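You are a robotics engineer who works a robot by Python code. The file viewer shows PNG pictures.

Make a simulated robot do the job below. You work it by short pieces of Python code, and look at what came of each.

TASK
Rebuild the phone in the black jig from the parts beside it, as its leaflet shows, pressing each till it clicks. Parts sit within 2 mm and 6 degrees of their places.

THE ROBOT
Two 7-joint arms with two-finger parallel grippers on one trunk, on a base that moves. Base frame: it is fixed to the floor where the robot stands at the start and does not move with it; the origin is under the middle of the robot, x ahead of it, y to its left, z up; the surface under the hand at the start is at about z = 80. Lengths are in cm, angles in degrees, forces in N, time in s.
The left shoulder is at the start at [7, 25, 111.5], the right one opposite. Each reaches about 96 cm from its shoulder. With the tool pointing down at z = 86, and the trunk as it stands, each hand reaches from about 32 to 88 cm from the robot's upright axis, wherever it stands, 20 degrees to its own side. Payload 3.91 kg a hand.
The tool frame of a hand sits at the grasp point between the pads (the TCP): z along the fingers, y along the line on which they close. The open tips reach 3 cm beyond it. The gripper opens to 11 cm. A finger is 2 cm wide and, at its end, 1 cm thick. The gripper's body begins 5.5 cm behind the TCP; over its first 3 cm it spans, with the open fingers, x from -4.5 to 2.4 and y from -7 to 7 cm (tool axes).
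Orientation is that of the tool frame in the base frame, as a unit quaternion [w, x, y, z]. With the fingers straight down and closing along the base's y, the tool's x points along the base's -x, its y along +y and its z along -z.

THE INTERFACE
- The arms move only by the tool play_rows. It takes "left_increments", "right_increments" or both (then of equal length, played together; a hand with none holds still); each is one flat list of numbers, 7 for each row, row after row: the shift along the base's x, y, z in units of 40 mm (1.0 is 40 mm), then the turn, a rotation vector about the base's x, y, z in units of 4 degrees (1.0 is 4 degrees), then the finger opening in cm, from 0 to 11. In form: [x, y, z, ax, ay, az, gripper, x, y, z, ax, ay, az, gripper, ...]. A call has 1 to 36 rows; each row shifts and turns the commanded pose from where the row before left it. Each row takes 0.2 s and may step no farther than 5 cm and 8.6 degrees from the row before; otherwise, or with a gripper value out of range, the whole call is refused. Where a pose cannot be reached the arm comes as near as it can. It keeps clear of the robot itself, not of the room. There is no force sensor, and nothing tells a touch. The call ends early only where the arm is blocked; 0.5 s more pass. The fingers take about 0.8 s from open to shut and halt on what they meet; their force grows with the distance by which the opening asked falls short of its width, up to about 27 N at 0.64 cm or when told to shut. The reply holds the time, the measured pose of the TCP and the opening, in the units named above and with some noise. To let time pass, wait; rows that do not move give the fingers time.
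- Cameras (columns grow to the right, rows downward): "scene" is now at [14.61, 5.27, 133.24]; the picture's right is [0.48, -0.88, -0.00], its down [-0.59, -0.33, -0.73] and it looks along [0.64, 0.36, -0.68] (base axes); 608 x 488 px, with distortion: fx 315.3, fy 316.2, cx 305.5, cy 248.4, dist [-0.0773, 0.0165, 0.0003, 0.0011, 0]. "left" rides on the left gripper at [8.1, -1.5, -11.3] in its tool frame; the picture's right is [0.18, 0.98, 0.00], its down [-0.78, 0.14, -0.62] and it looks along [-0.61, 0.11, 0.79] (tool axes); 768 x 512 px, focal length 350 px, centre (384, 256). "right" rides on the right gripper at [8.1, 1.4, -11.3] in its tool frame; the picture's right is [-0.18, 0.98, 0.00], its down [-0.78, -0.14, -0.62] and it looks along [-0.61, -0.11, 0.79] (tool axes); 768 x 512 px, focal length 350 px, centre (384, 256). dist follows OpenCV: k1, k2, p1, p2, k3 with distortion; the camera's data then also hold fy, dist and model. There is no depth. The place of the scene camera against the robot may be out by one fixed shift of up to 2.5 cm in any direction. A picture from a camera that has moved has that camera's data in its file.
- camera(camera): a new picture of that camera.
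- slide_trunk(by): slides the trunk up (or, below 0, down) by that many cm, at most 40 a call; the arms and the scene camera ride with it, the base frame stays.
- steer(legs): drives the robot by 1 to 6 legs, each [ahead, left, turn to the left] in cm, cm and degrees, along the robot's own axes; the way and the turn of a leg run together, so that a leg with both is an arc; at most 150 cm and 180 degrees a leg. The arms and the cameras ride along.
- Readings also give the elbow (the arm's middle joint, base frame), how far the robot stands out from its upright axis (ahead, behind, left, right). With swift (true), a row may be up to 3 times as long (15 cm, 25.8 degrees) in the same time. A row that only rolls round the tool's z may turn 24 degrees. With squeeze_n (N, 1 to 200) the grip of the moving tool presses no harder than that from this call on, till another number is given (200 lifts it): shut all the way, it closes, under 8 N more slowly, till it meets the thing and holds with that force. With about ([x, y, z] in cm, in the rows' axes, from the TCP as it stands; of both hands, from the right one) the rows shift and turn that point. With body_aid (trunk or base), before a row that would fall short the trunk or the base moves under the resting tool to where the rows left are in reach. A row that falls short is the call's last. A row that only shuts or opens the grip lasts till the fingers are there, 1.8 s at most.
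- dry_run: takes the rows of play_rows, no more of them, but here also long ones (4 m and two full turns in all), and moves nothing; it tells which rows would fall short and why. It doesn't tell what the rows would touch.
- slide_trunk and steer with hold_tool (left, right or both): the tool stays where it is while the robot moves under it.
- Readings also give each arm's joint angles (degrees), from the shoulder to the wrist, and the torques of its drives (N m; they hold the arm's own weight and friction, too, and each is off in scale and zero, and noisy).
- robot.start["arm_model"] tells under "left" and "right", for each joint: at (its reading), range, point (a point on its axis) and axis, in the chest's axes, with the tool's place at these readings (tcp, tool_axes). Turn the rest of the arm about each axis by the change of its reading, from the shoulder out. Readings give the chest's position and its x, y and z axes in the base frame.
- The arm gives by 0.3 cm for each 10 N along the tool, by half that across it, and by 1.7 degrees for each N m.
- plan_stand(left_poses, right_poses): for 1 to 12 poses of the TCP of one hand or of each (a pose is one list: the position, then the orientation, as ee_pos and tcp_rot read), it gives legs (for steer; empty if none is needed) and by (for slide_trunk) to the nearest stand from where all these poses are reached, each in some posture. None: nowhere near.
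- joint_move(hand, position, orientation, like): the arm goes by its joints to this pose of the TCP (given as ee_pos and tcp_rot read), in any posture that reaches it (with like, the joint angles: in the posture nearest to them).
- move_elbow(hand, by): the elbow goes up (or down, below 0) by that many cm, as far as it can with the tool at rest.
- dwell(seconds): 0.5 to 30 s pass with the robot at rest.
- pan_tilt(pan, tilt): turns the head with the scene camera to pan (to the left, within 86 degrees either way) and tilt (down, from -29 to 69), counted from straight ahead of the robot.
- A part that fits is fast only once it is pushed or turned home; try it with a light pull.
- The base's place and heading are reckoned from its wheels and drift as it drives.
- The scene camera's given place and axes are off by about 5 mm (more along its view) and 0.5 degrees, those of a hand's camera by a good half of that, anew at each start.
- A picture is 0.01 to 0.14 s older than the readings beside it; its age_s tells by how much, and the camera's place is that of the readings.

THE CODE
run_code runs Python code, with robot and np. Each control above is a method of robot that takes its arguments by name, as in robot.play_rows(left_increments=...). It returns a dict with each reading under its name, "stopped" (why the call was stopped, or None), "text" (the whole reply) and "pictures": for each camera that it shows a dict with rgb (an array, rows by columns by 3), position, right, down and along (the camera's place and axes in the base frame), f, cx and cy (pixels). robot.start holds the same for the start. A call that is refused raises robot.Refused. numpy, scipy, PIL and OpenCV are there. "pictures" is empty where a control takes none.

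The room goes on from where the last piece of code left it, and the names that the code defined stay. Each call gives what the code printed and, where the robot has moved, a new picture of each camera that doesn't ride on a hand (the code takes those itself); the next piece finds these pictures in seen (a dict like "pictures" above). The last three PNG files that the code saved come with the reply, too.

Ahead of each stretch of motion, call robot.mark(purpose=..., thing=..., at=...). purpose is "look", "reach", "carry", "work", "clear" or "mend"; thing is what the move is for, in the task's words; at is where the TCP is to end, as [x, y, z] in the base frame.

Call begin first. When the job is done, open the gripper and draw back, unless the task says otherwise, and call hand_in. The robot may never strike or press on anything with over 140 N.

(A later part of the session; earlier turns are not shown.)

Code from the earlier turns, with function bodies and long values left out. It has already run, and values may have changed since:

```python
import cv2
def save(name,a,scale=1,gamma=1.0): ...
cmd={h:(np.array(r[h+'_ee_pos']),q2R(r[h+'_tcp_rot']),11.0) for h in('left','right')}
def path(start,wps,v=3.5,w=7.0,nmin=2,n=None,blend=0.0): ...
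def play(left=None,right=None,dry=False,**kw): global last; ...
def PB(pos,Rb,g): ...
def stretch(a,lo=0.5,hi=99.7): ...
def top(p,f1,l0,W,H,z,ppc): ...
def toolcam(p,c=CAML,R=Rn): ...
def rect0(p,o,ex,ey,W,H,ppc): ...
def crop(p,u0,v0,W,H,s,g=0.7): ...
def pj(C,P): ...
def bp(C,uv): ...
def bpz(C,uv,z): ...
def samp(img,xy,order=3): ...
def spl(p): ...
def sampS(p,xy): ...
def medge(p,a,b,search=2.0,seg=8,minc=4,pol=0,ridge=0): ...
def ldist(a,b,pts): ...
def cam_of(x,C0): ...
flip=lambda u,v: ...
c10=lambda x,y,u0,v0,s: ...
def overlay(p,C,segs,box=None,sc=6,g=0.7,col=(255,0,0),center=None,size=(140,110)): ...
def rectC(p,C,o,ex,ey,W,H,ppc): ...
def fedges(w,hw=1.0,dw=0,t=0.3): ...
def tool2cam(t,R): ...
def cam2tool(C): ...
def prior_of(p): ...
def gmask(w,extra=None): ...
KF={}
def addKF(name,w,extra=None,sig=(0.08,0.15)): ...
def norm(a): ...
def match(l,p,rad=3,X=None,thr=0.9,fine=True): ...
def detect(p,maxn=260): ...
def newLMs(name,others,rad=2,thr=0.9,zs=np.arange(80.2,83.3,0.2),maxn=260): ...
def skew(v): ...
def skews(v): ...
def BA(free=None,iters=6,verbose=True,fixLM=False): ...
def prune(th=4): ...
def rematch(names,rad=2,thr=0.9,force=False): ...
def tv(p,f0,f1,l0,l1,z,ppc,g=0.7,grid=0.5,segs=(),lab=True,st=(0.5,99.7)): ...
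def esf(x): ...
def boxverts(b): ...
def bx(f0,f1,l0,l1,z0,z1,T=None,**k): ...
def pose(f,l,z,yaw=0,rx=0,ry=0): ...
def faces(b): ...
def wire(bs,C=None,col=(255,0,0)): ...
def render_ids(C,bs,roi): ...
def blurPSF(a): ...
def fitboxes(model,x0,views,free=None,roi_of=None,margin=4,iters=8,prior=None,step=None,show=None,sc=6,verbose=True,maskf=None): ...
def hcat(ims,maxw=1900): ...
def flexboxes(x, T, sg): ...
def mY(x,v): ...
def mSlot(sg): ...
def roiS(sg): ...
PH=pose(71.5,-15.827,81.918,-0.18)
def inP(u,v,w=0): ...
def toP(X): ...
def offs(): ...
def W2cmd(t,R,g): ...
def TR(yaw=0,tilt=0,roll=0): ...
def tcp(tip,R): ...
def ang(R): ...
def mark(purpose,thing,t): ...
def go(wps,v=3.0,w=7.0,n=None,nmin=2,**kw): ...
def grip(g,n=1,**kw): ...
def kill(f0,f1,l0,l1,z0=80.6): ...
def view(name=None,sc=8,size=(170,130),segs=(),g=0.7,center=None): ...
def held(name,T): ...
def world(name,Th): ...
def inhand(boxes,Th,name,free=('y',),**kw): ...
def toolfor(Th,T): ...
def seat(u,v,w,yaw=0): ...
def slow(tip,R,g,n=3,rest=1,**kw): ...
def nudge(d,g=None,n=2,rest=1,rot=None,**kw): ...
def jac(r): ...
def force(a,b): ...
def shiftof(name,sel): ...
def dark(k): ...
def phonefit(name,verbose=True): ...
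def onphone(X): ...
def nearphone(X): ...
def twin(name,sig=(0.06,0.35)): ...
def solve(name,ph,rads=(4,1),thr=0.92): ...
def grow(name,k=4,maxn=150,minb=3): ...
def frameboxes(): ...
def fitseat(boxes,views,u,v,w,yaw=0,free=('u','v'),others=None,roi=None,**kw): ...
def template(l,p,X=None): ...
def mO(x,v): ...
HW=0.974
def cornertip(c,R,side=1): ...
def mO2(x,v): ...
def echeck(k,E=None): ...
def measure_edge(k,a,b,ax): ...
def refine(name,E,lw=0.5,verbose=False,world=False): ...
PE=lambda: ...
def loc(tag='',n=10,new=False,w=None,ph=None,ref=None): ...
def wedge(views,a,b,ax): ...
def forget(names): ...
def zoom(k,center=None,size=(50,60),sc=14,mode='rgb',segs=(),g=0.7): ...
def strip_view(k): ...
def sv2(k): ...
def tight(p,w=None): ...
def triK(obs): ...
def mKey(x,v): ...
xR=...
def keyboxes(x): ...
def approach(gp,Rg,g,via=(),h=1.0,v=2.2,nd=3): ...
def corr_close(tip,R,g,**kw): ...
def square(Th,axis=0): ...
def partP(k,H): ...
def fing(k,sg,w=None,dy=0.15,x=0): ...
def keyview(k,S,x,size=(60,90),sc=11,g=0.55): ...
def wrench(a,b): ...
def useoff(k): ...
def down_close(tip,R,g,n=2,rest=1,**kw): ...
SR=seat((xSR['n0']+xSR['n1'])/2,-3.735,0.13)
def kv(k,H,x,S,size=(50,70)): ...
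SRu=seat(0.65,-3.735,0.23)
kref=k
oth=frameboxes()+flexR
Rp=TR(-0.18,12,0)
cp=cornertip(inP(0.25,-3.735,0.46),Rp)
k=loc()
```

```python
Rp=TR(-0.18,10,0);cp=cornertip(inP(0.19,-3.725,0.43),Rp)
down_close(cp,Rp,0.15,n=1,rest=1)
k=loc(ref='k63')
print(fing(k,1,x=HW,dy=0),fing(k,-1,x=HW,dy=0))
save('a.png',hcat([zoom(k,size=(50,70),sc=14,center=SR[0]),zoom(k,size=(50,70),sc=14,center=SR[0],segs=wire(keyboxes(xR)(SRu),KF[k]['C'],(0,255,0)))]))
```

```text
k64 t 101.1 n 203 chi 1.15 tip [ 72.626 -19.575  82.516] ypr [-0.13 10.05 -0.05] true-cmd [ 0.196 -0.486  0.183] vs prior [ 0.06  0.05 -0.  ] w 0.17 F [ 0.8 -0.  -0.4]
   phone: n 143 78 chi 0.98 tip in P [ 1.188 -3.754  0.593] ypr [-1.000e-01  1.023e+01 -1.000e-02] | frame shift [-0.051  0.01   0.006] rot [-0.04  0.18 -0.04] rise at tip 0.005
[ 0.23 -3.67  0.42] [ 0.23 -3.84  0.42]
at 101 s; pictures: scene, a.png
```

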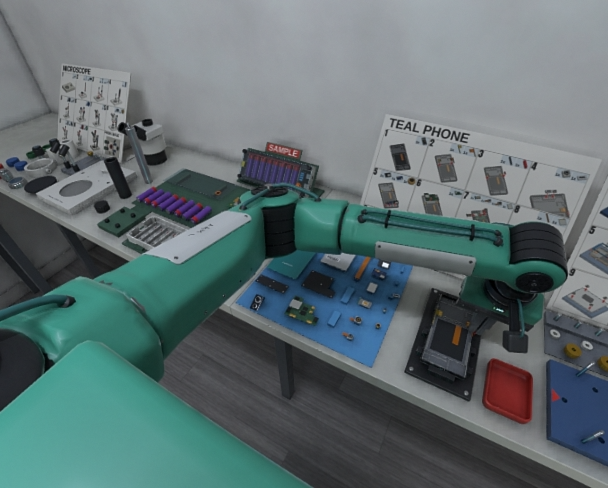

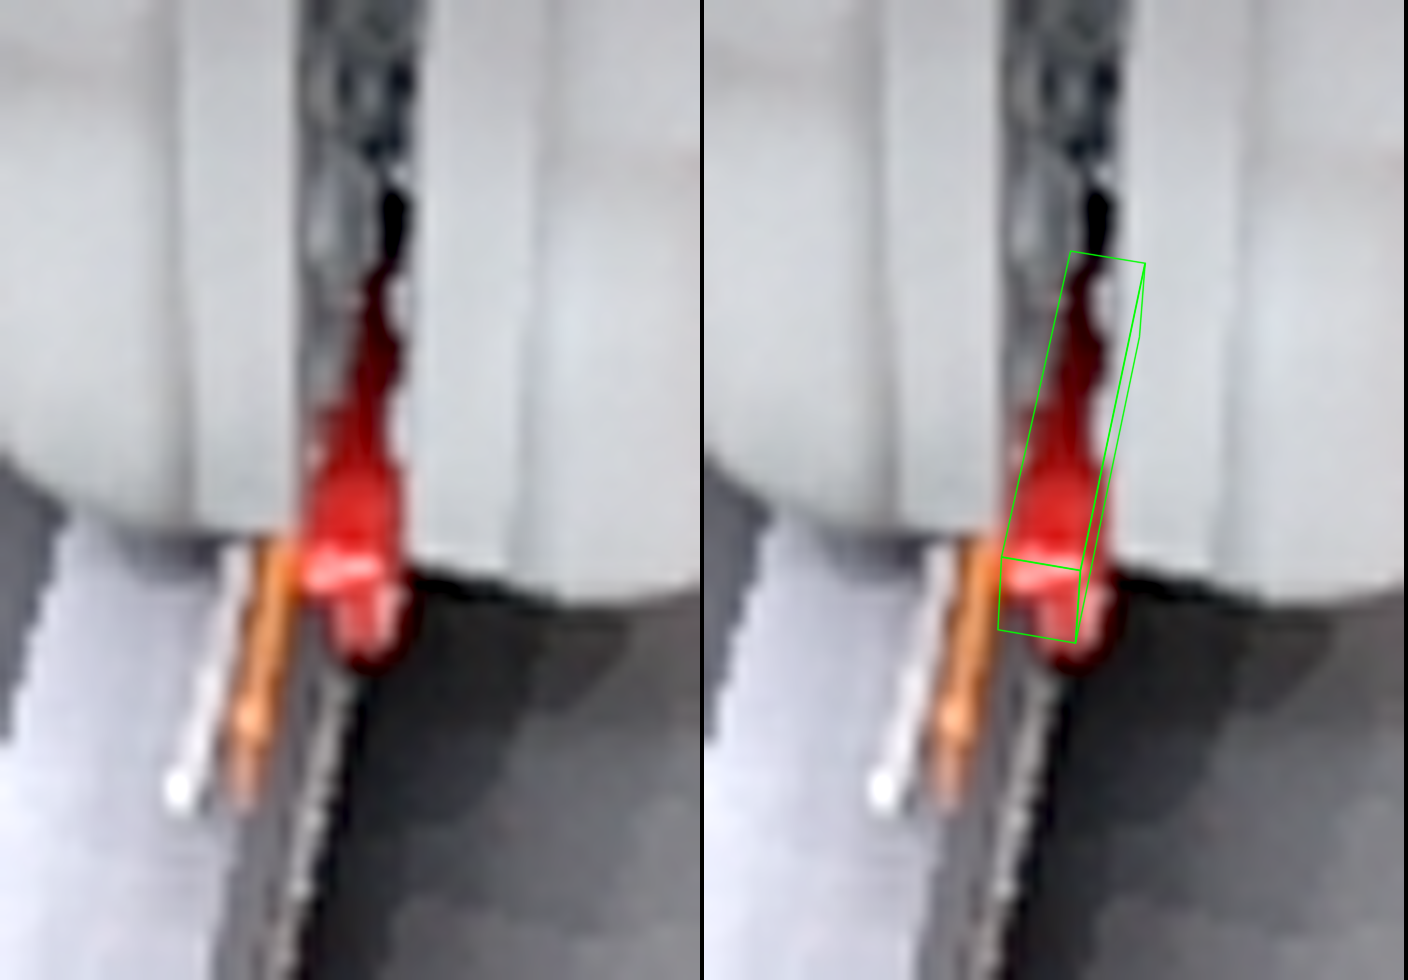

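```python
Rq=TR(-0.18,12,0.3);cp=cornertip(inP(0.50,0.03,0.9),Rq)
mark('work','red power key',tcp(cp-[0,0,0.4],Rq))
t0=KF[k]['tip'];c=cmd['left']
ws=[W2cmd(tcp(a_,R_),R_,g_) for a_,R_,g_ in [(t0+[0,0,0.75],Rp,0.7),(cp+[0,-0.3,0.4],Rq,7.1),(cp,Rq,7.1)]]
play([(c[0],c[1],0.7)]+path((c[0],c[1],0.7),ws,v=1.3))
k=loc();kref=k
print(fing(k,1,x=HW),fing(k,-1,x=HW))
a=fitseat(keyboxes(xR),[k],0.65,-3.735,0.22,1,free=('v','yaw','w'),others=oth,show='a.png',sc=12,maskf=tight,margin=3)
save('c.png',hcat([zoom(kk,size=(40,50),sc=14,center=SR[0]+[0,0,.2],g=0.6) for kk in('k60p','k62p',k)]))
```

```text
k65 t 103.3 n 318 chi 0.93 tip [ 72.918 -15.659  82.928] ypr [-0.2  11.92 -0.1 ] true-cmd [ 0.207 -0.334  0.085] vs prior [0.04 0.03 0.03] w 7.07 F 
   phone: n 160 63 chi 1.18 tip in P [1.453 0.154 1.026] ypr [-0.14 12.09 -0.14] | frame shift [-0.039  0.02  -0.012] rot [ 0.04  0.17 -0.05] rise at tip -0.016
[0.5   3.839 0.813] [ 0.501 -3.531  0.831]
rms {'k65p': 7.2} v=-3.752(0.015) yaw=0.694(1.454) w=0.373(0.021)
at 103 s; pictures: scene, a.png, c.png
```

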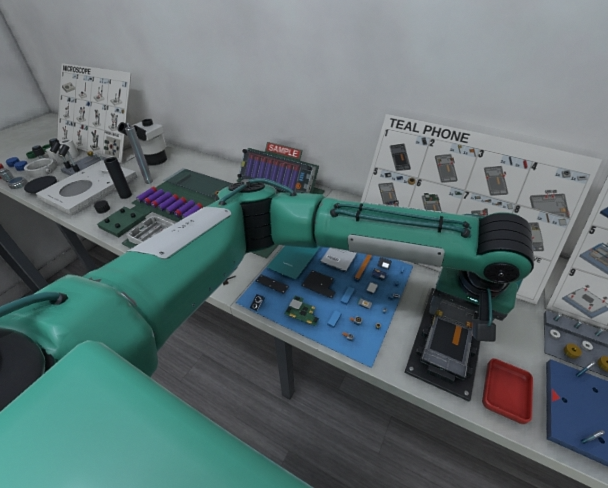

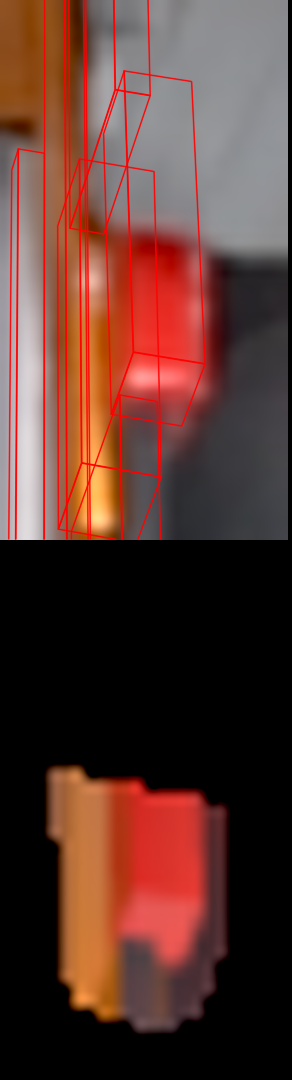

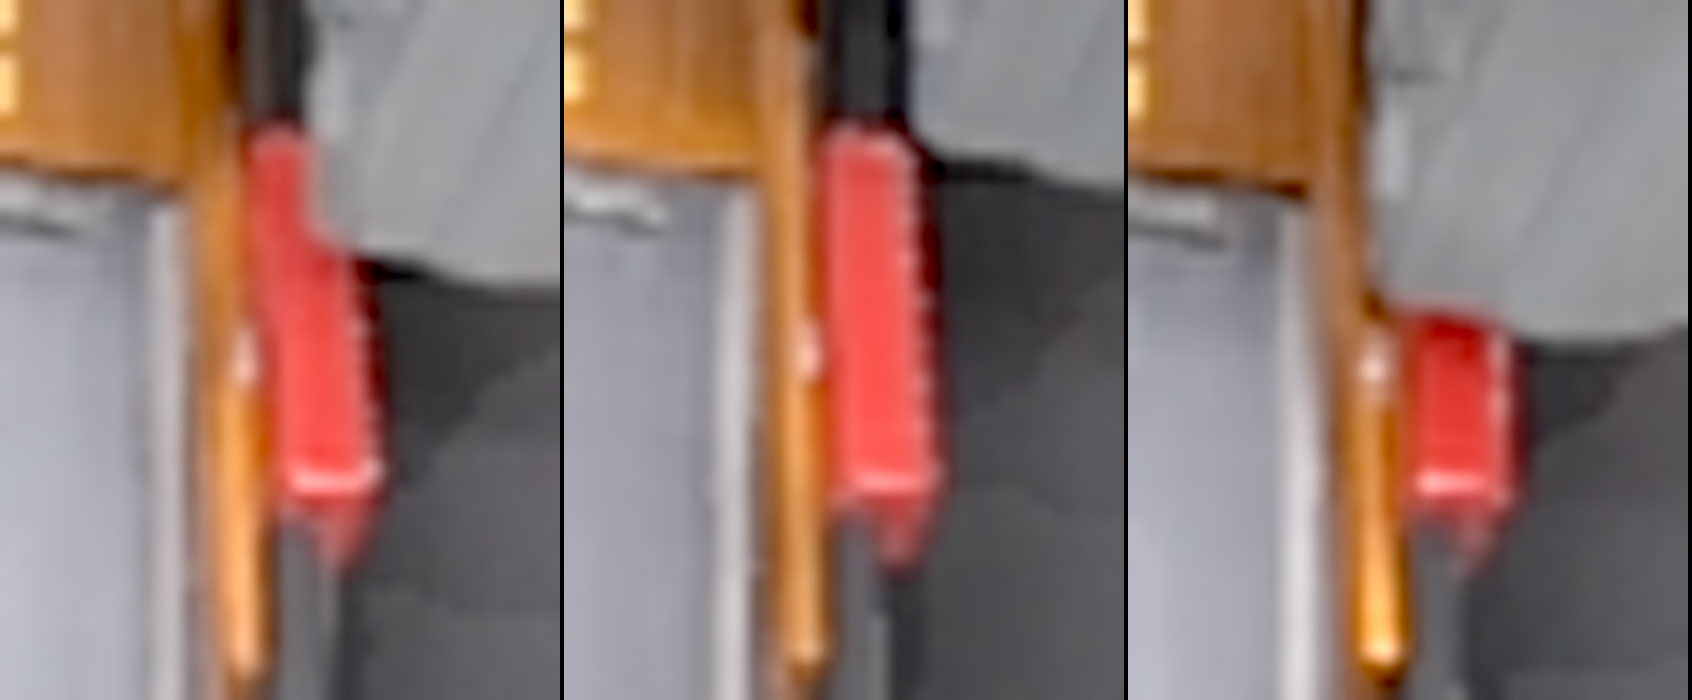

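```python
cp=cornertip(inP(0.53,0.03,-0.08),Rq)
slow(cp,Rq,7.1,n=4,rest=1)
k=loc(ref=kref)
print(fing(k,1,x=HW),fing(k,-1,x=HW),wrench(kref,k))
save('c.png',hcat([zoom(kk,size=(40,50),sc=14,center=SR[0]+[0,0,.2],g=0.6) for kk in('k61p',kref,k)]))
```

```text
k66 t 104.4 n 326 chi 0.97 tip [ 72.967 -15.793  82.624] ypr [-0.16 11.68  0.17] true-cmd [ 0.234 -0.336  0.687] vs prior [ 0.01 -0.02  0.05] w 7.02 F [-0.6  1.7  9.9]
   phone: n 168 63 chi 0.97 tip in P [1.501 0.083 0.722] ypr [ 0.04 11.83  0.15] | frame shift [-0.037 -0.039 -0.012] rot [ 0.01  0.15 -0.19] rise at tip -0.016
[0.532 3.739 0.532] [ 0.564 -3.58   0.513] [-1.78  3.5   9.76 -0.43 -0.28 -0.  ]
at 105 s; pictures: scene, c.png
```

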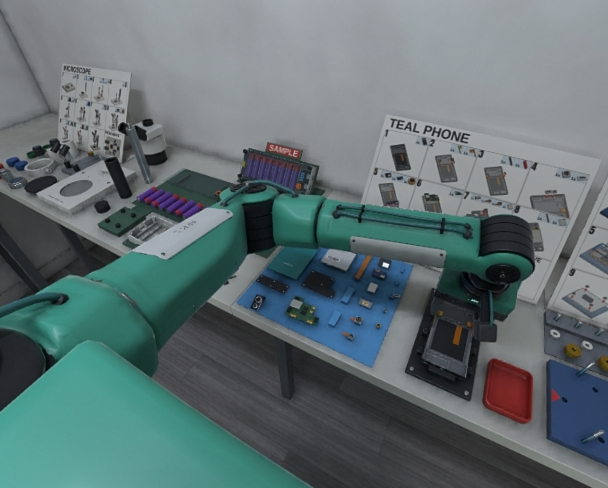

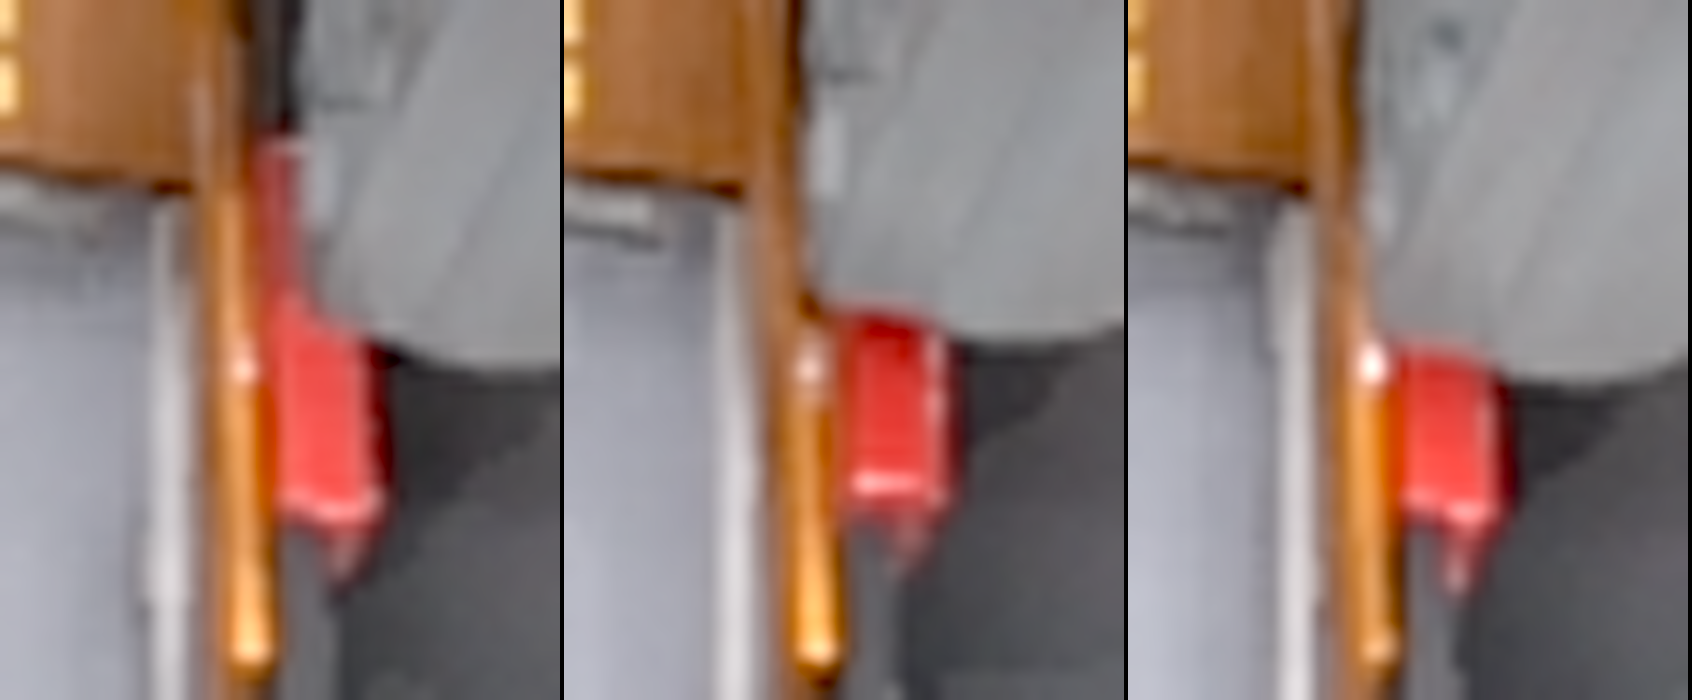

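```python
def tvP(k,u0,u1,v0,v1,w=0,ppc=100,g=0.7,grid=0.5,segs=(),st=(0.5,99.7)):
    p=KF[k];a=rectC(p,p['C'],inP(u1,v1,w),PH[1]@[0,-1,0],PH[1]@[-1,0,0],v1-v0,u1-u0,ppc)
    im=np.ascontiguousarray((255*(np.clip(stretch(a,*st),0,255)/255)**g).astype(np.uint8))
    if grid:
        for f_ in np.arange(np.ceil(u0/grid)*grid,u1,grid):
            for l_ in np.arange(np.ceil(v0/grid)*grid,v1,grid):
                x_,y_=int(round((v1-l_)*ppc)),int(round((u1-f_)*ppc)); im[max(y_-1,0):y_+2,max(x_-1,0):x_+2]=(255,0,255)
            cv2.putText(im,'%.1f'%f_,(0,int((u1-f_)*ppc)+4),0,0.42,(0,255,0),1,cv2.LINE_AA)
        for l_ in np.arange(np.ceil(v0/grid)*grid,v1,grid): cv2.putText(im,'%.1f'%l_,(int((v1-l_)*ppc)-18,12),0,0.42,(0,255,0),1,cv2.LINE_AA)
    c=toP(p['C'][1])
    for sg in segs:
        P=toP(np.array([sg[0],sg[1]],float));Q=c+(P-c)*((w-c[2])/(P[:,2]-c[2]))[:,None];uv=np.c_[(v1-Q[:,1])*ppc,(u1-Q[:,0])*ppc]
        cv2.line(im,tuple((uv[0]*16).astype(int).tolist()),tuple((uv[1]*16).astype(int).tolist()),sg[2] if len(sg)>2 else (255,0,0),1,cv2.LINE_AA,4)
    return im
save('a.png',np.vstack([tvP(kk,2.5,7.6,-4.2,4.2,0,150) for kk in ['k39p','M1p']]))
save('b.png',np.vstack([tvP(kk,2.5,7.6,-4.2,4.2,0,150) for kk in ['J1p','k62p']]))
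```

```text
at 105 s; pictures: a.png, b.png
```

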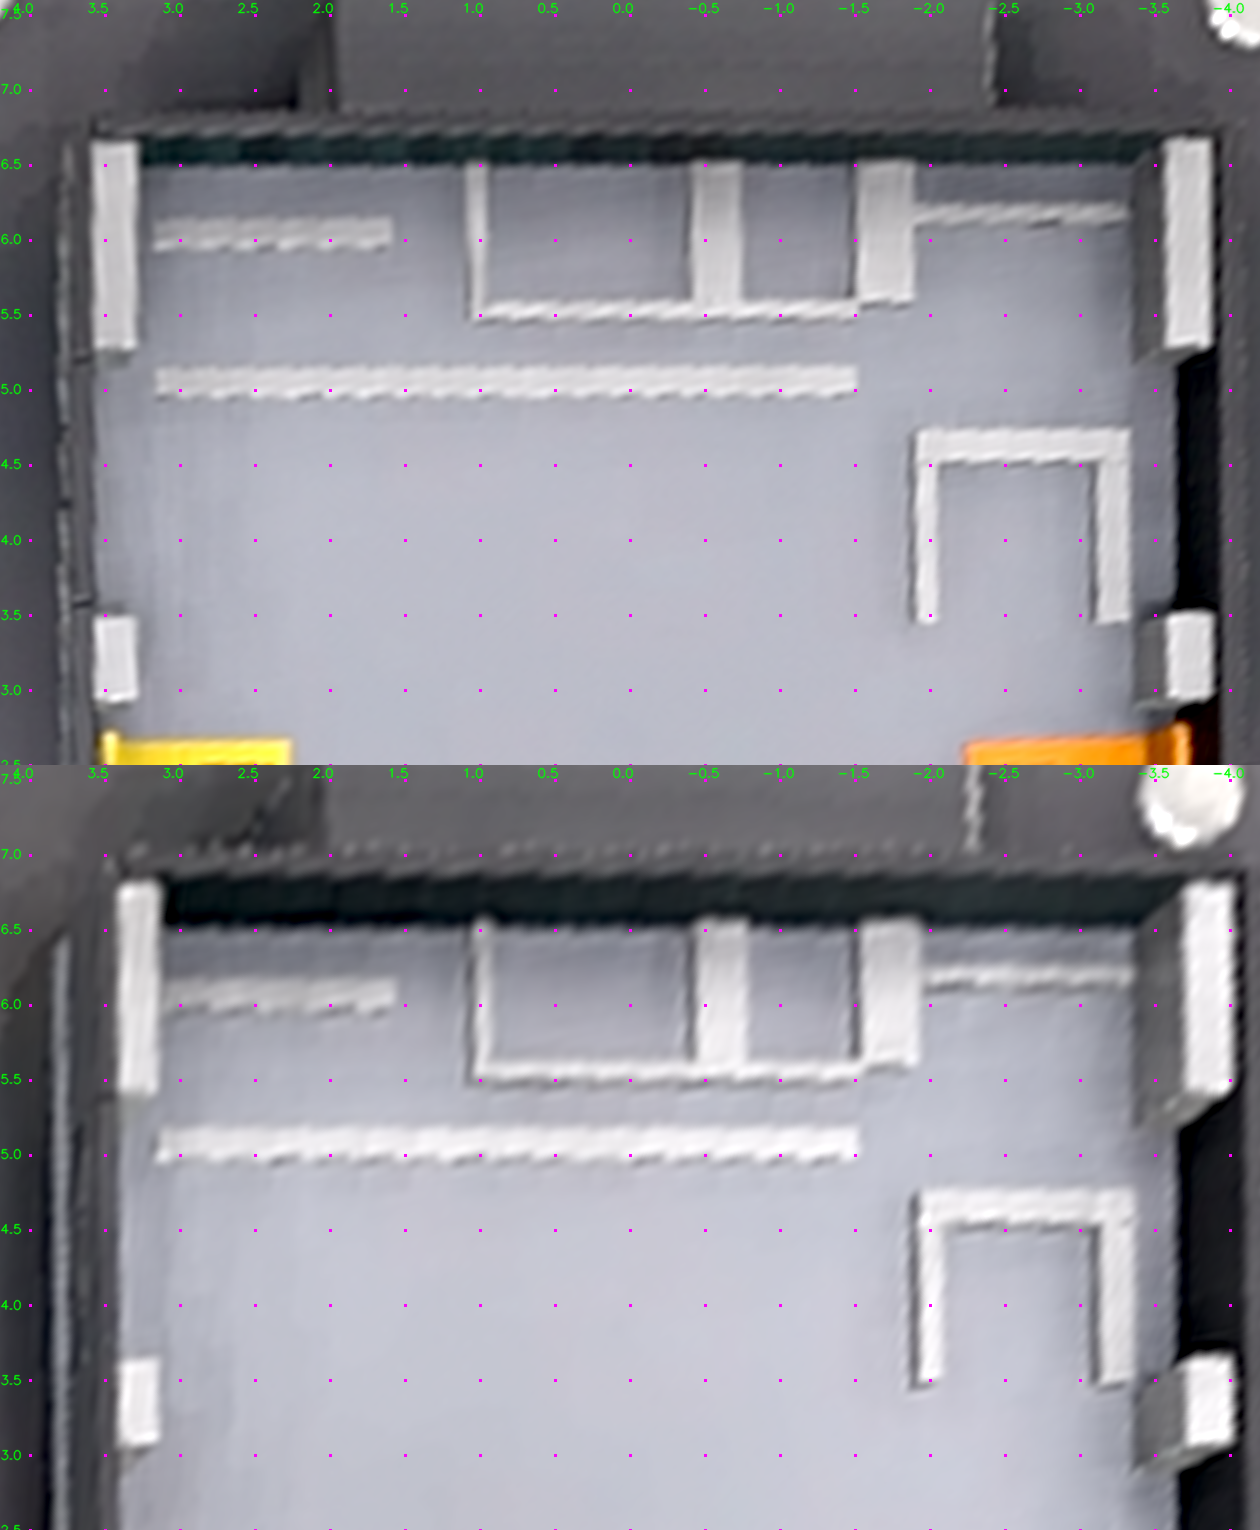

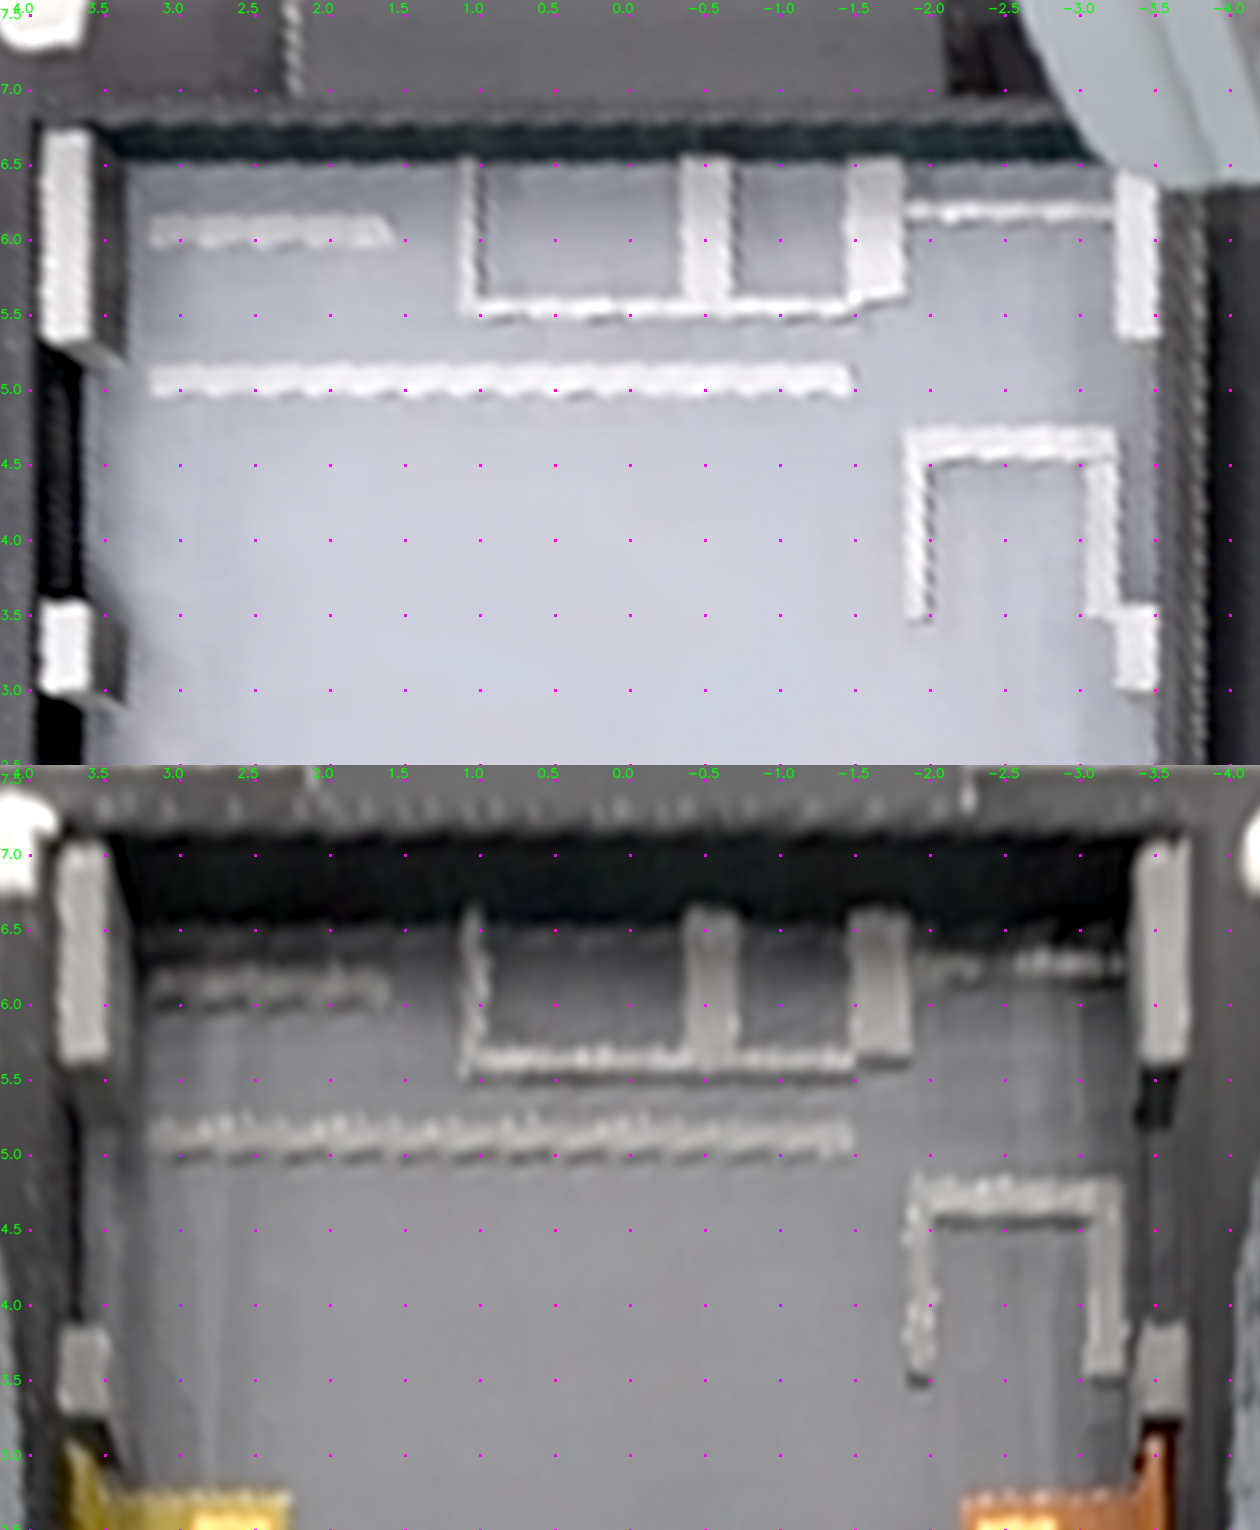

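```python
def topboxes(x):
    T=PH;uw=x['uw'];h=x['h']
    return [bx(2,uw,-3.625,3.625,-.1,0,T,g=0),bx(uw,uw+.13,-3.755,3.755,-.3,.57,T,g=1),
      bx(x['b0'],uw,x['a0'],x['a1'],0,h,T,g=2),bx(x['b0'],x['b1'],x['d1'],x['a0'],0,h,T,g=3),bx(x['b1'],uw,x['c0'],x['c1'],0,h,T,g=4),bx(x['b1'],uw,x['d0'],x['d1'],0,h,T,g=5),
      bx(x['e0'],x['e1'],x['r0'],x['d0'],0,h,T,g=6),bx(x['u0'],x['u1'],x['r0'],x['l1'],0,h,T,g=7),bx(x['n'],x['u0'],x['l0'],x['l1'],0,h,T,g=8),bx(x['n'],x['u0'],x['r0'],x['r1'],0,h,T,g=9),
      bx(x['s0'],x['s1'],x['sv0'],x['sv1'],0,x['hs'],T,g=10),bx(x['t0'],x['t1'],x['tv0'],x['sv1'],0,x['hs'],T,g=11),
      bx(x['p0'],uw,3.33,3.625,0,.46,T,g=12),bx(x['p0'],uw,-3.625,-3.33,0,.46,T,g=13),bx(2.872,3.437,3.33,3.625,0,.46,T,g=14),bx(2.872,3.437,-3.625,-3.33,0,.46,T,g=15),
      bx(2,uw,3.625,3.755,-.3,.57,T,g=16),bx(2,uw,-3.755,-3.625,-.3,.57,T,g=17)]
x0=dict(uw=6.5,h=0.11,a0=0.96,a1=1.07,b0=5.46,b1=5.56,c0=-0.70,c1=-0.38,d0=-1.85,d1=-1.49,e0=6.1,e1=6.2,r0=-3.28,r1=-3.08,u0=4.5,u1=4.7,l0=-2.0,l1=-1.87,n=3.43,s0=4.94,s1=5.12,sv0=-1.48,sv1=3.15,t0=5.94,t1=6.12,tv0=1.6,hs=0.07,p0=5.17)
xT=fitboxes(lambda x,v:topboxes(x),x0,['k39p','M1p','J1p','k51p','k62p','k50p'],roi_of=lambda x,v:[bx(3.3,6.5,-3.4,3.4,0,0.2,PH)],margin=1,iters=6,show='a.png',sc=4,maskf=tight)
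save('b.png',np.vstack([tvP(kk,2.5,7.6,-4.2,4.2,0,150,segs=wire(topboxes(xT)[1:],KF[kk]['C']),grid=0) for kk in ['k39p','J1p']]))
```

```text
rms {'k39p': 7.4, 'M1p': 7.3, 'J1p': 7.3, 'k51p': 8.1, 'k62p': 7.1, 'k50p': 6.0} uw=6.469(0.001) h=0.108(0.002) a0=0.988(0.006) a1=1.098(0.004) b0=5.459(0.003) b1=5.560(0.003) c0=-0.710(0.004) c1=-0.369(0.003) d0=-1.849(0.004) d1=-1.465(0.002) e0=6.080(0.003) e1=6.178(0.015) r0=-3.249(0.003) r1=-3.050(0.002) u0=4.496(0.003) u1=4.713(0.003) l0=-2.000(0.003) l1=-1.857(0.002) n=3.425(0.004) s0=4.906(0.006) s1=5.129(0.004) sv0=-1.470(0.009) sv1=3.072(0.009) t0=5.906(0.006) t1=6.081(0.011) tv0=1.628(0.019) hs=0.120(0.006) p0=5.136(0.004)
at 105 s; pictures: a.png, b.png
```

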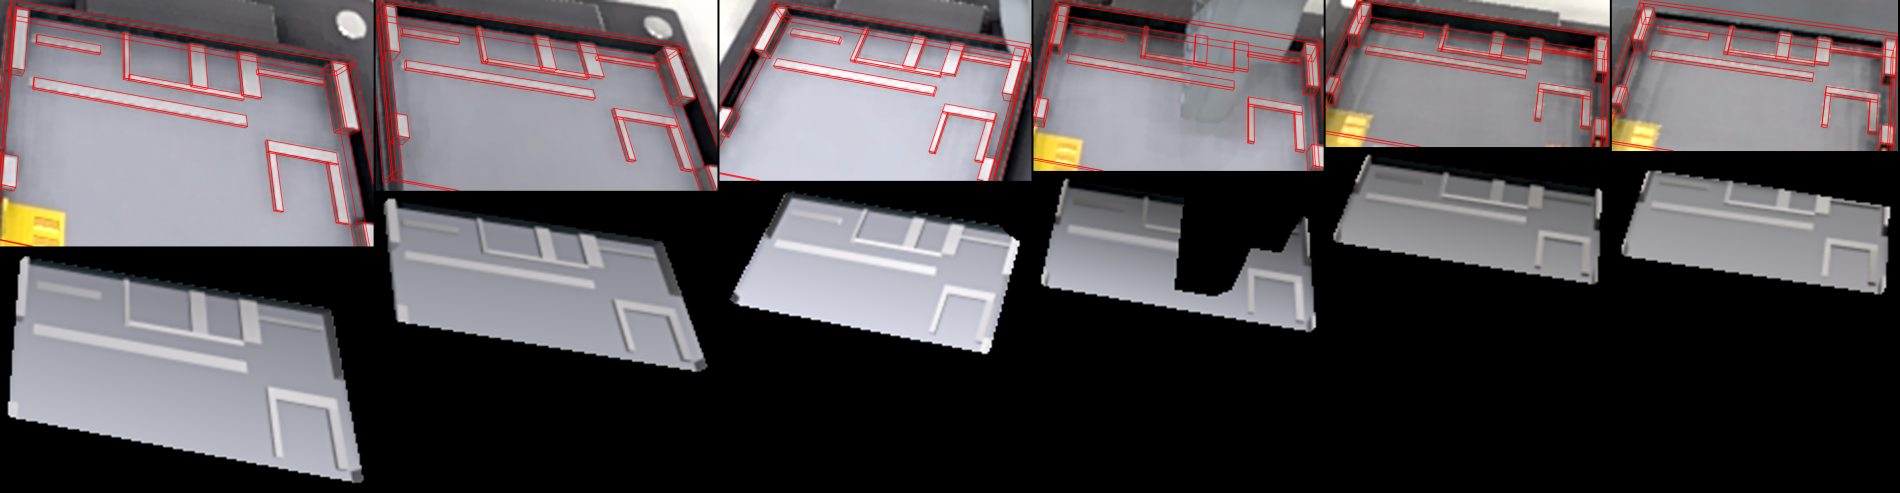

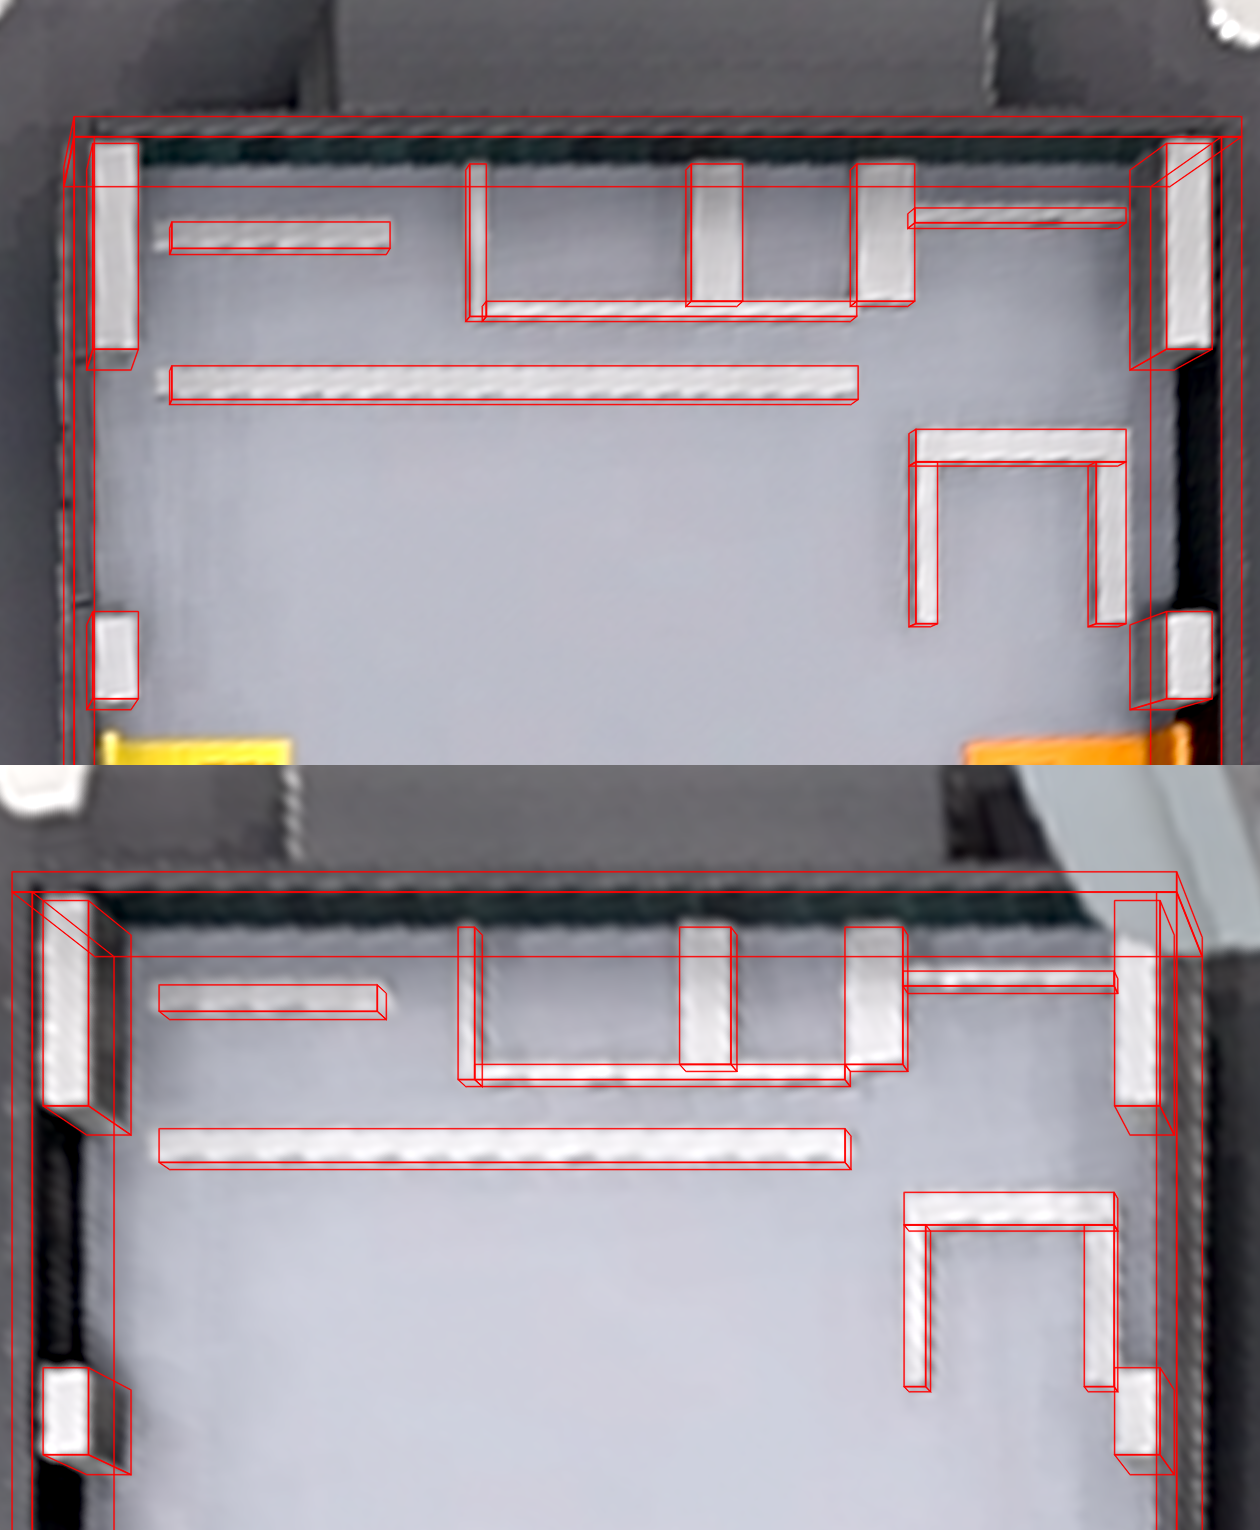

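```python
save('c.png',np.vstack([hcat([zoom(kk,center=np.array(c_),size=(56,50),sc=8) for kk in ks]) for c_,ks in [((75.2,-4.0,80.7),['k39','k52','k51','k62']),((70,-3.4,81.1),['k39','k52','M1','k62'])]]))
```

```text
at 105 s; pictures: c.png
```

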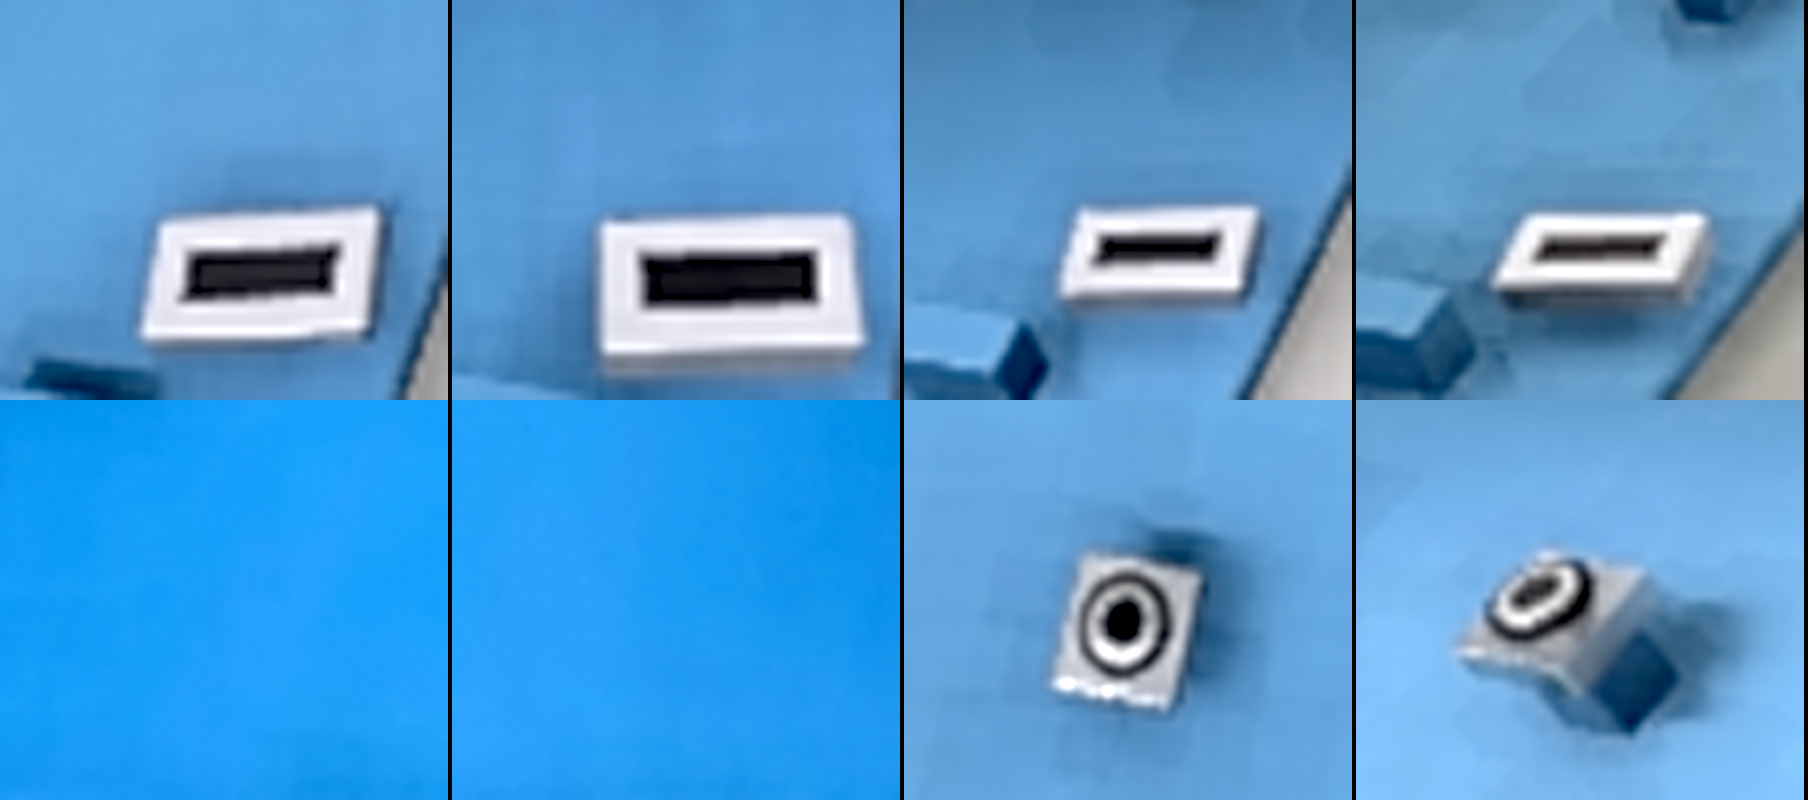

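```python
def earB(x): return lambda T:[bx(-x['A']/2,x['A']/2,-x['Bw']/2,x['Bw']/2,0,x['H'],T,g=0),bx(x['so']-x['sa']/2,x['so']+x['sa']/2,-x['sb']/2,x['sb']/2,x['H'],x['H']+0.005,T,g=1)]
x0=dict(f=74.95,l=-4.35,z=80.40,yaw=15,A=0.75,Bw=1.25,H=0.28,sa=0.3,sb=0.85,so=0.0)
m=lambda x,v:earB(x)(pose(x['f'],x['l'],x['z'],x['yaw']))
xE=fitboxes(m,x0,['k39','k52','k53','k51','k62','M1','k54'],free=['f','l','yaw','A','Bw','H','sa','sb','so'],iters=14,margin=4,maskf=tight,prior=dict(yaw=30,f=1,l=1))
xE=fitboxes(m,xE,['k39','k52','k53','k51','k62','M1','k54'],free=['f','l','z','yaw','A','Bw','H','sa','sb','so'],iters=8,margin=3,maskf=tight,show='a.png',sc=7)
def camB(x): return lambda T:[bx(-x['A']/2,x['A']/2,-x['Bw']/2,x['Bw']/2,0,x['H'],T,g=0),bx(x['o']-x['D']/2,x['o']+x['D']/2,-x['D']/2,x['D']/2,x['H'],x['H']+x['h'],T,g=1,n=16),bx(x['o']-x['D2']/2,x['o']+x['D2']/2,-x['D2']/2,x['D2']/2,x['H'],x['H']+x['h']+.005,T,g=2,n=16),bx(x['o']-x['D3']/2,x['o']+x['D3']/2,-x['D3']/2,x['D3']/2,x['H'],x['H']+x['h']+.01,T,g=3,n=16)]
def blockB(x): return [bx(x['f']+x['pf']-x['pL']/2,x['f']+x['pf']+x['pL']/2,x['l']+x['pl']-x['pW']/2,x['l']+x['pl']+x['pW']/2,80.39,x['z'],g=9)]
x0=dict(f=69.9,l=-3.4,z=81.09,yaw=0,A=0.8,Bw=0.66,H=0.3,o=0,D=0.52,D2=0.4,D3=0.22,h=0.08,pf=0,pl=0,pL=0.5,pW=0.5)
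m=lambda x,v:camB(x)(pose(x['f'],x['l'],x['z'],x['yaw']))+blockB(x)
vs=['M1','k51','k62','k54','k42','k4','k12']
xF=fitboxes(m,x0,vs,free=['f','l','H'],iters=8,margin=4,maskf=tight,prior=dict(f=1,l=1))
xF=fitboxes(m,xF,vs,free=[a for a in x0 if a!='z'],iters=10,margin=3,maskf=tight,show='b.png',sc=7)
```

```text
rms {'k39': 7.5, 'k52': 5.5, 'k53': 6.5, 'k51': 8.0, 'k62': 4.7, 'M1': 7.6, 'k54': 6.2} f=74.881(0.001) l=-4.293(0.001) yaw=13.278(0.055) A=0.669(0.001) Bw=1.264(0.002) H=0.281(0.001) sa=0.275(0.001) sb=0.871(0.002) so=0.017(0.001)
rms {'k39': 7.3, 'k52': 5.1, 'k53': 6.3, 'k51': 6.9, 'k62': 4.4, 'M1': 7.2, 'k54': 6.1} f=74.881(0.001) l=-4.292(0.001) z=80.389(0.006) yaw=13.206(0.055) A=0.668(0.001) Bw=1.262(0.002) H=0.291(0.006) sa=0.276(0.001) sb=0.871(0.002) so=0.017(0.001)
rms {'M1': 15.3, 'k51': 14.2, 'k62': 12.1, 'k54': 10.4, 'k42': 13.8, 'k4': 9.4, 'k12': 12.7} f=69.849(0.002) l=-3.400(0.002) H=0.316(0.003)
rms {'M1': 12.2, 'k51': 11.8, 'k62': 9.1, 'k54': 7.6, 'k42': 10.9, 'k4': 7.5, 'k12': 11.0} f=69.836(0.002) l=-3.404(0.001) yaw=-0.247(0.310) A=0.696(0.004) Bw=0.694(0.004) H=0.273(0.003) o=0.002(0.003) D=0.493(0.003) D2=0.395(0.005) D3=0.255(0.004) h=0.154(0.003) pf=0.074(0.003) pl=-0.004(0.003) pL=0.564(0.004) pW=0.457(0.006)
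at 105 s; pictures: a.png, b.png
```

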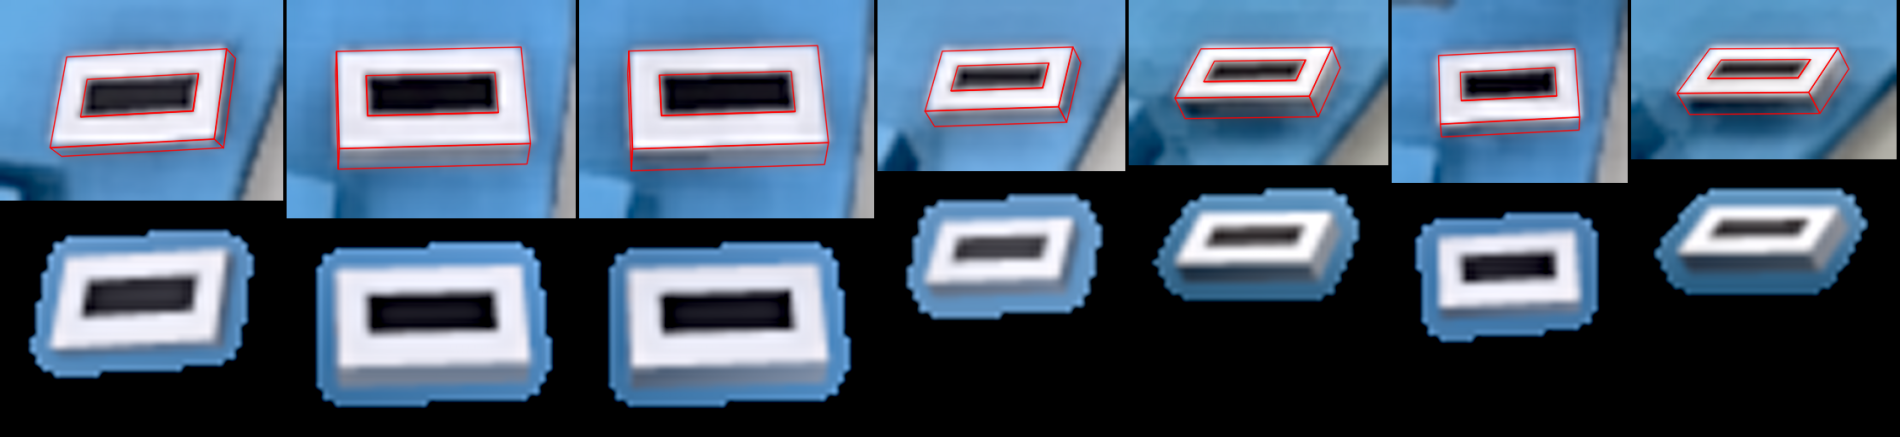

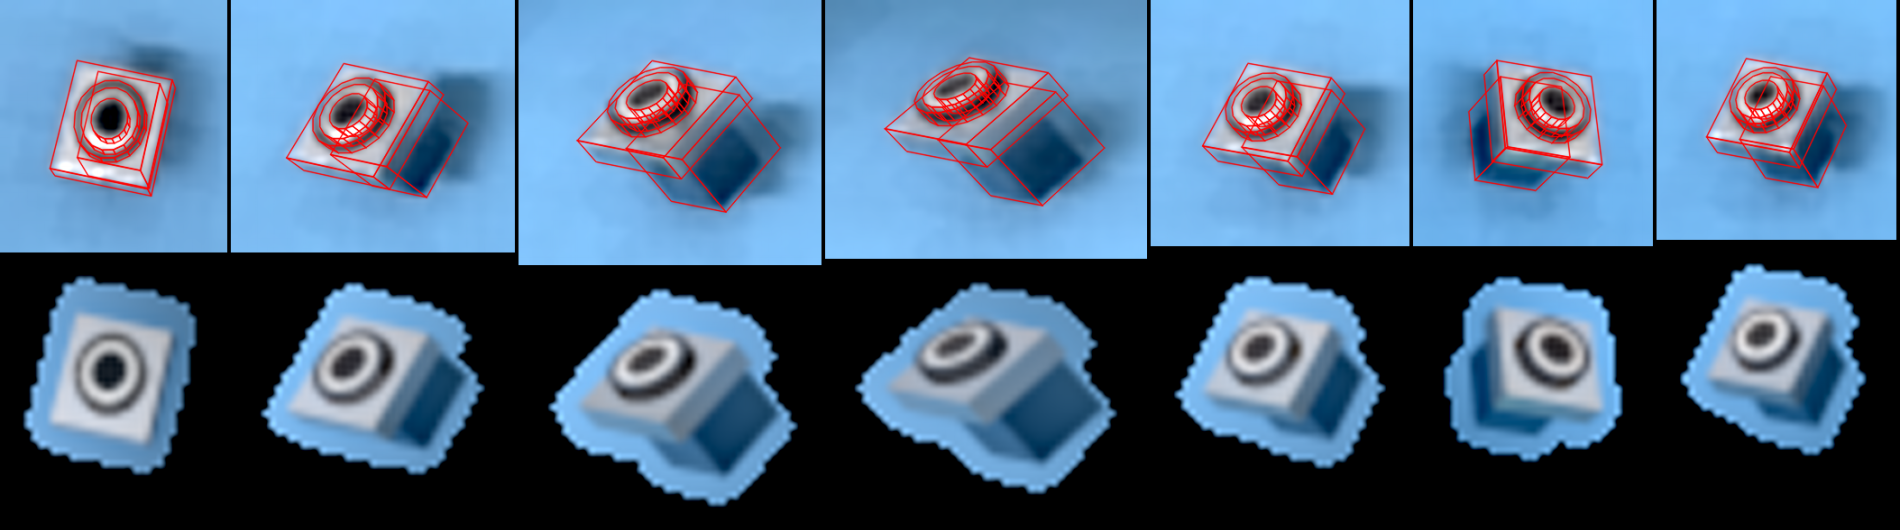

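```python
x0=dict(f=74.0,l=-3.4,z=81.09,pf=0,pl=0,pL=0.55,pW=0.8)
m=lambda x,v:blockB(x)+earB(xE)(pose(xE['f'],xE['l'],xE['z'],xE['yaw']))
vs=['k52','k53','k51','k62','M1','k54']
xEb=fitboxes(m,x0,vs,free=['f','l','pL','pW'],iters=14,margin=4,maskf=tight,prior=dict(f=1,l=1),show='a.png',sc=5)
E0=pose(xE['f'],xE['l'],xE['z'],xE['yaw'])
print((boxverts(blockB(xEb)[0])[:4]-E0[0])@E0[1])
```

```text
rms {'k52': 7.8, 'k53': 9.1, 'k51': 12.5, 'k62': 7.5, 'M1': 8.8, 'k54': 7.6} f=74.016(0.005) l=-3.396(0.004) pL=0.391(0.010) pW=0.849(0.008)
[[-0.3495491   1.43934977  0.70125491]
 [-0.73060269  1.52876622  0.70125491]
 [-0.9245863   0.7020934   0.70125491]
 [-0.54353272  0.61267694  0.70125491]]
at 105 s; pictures: a.png
```

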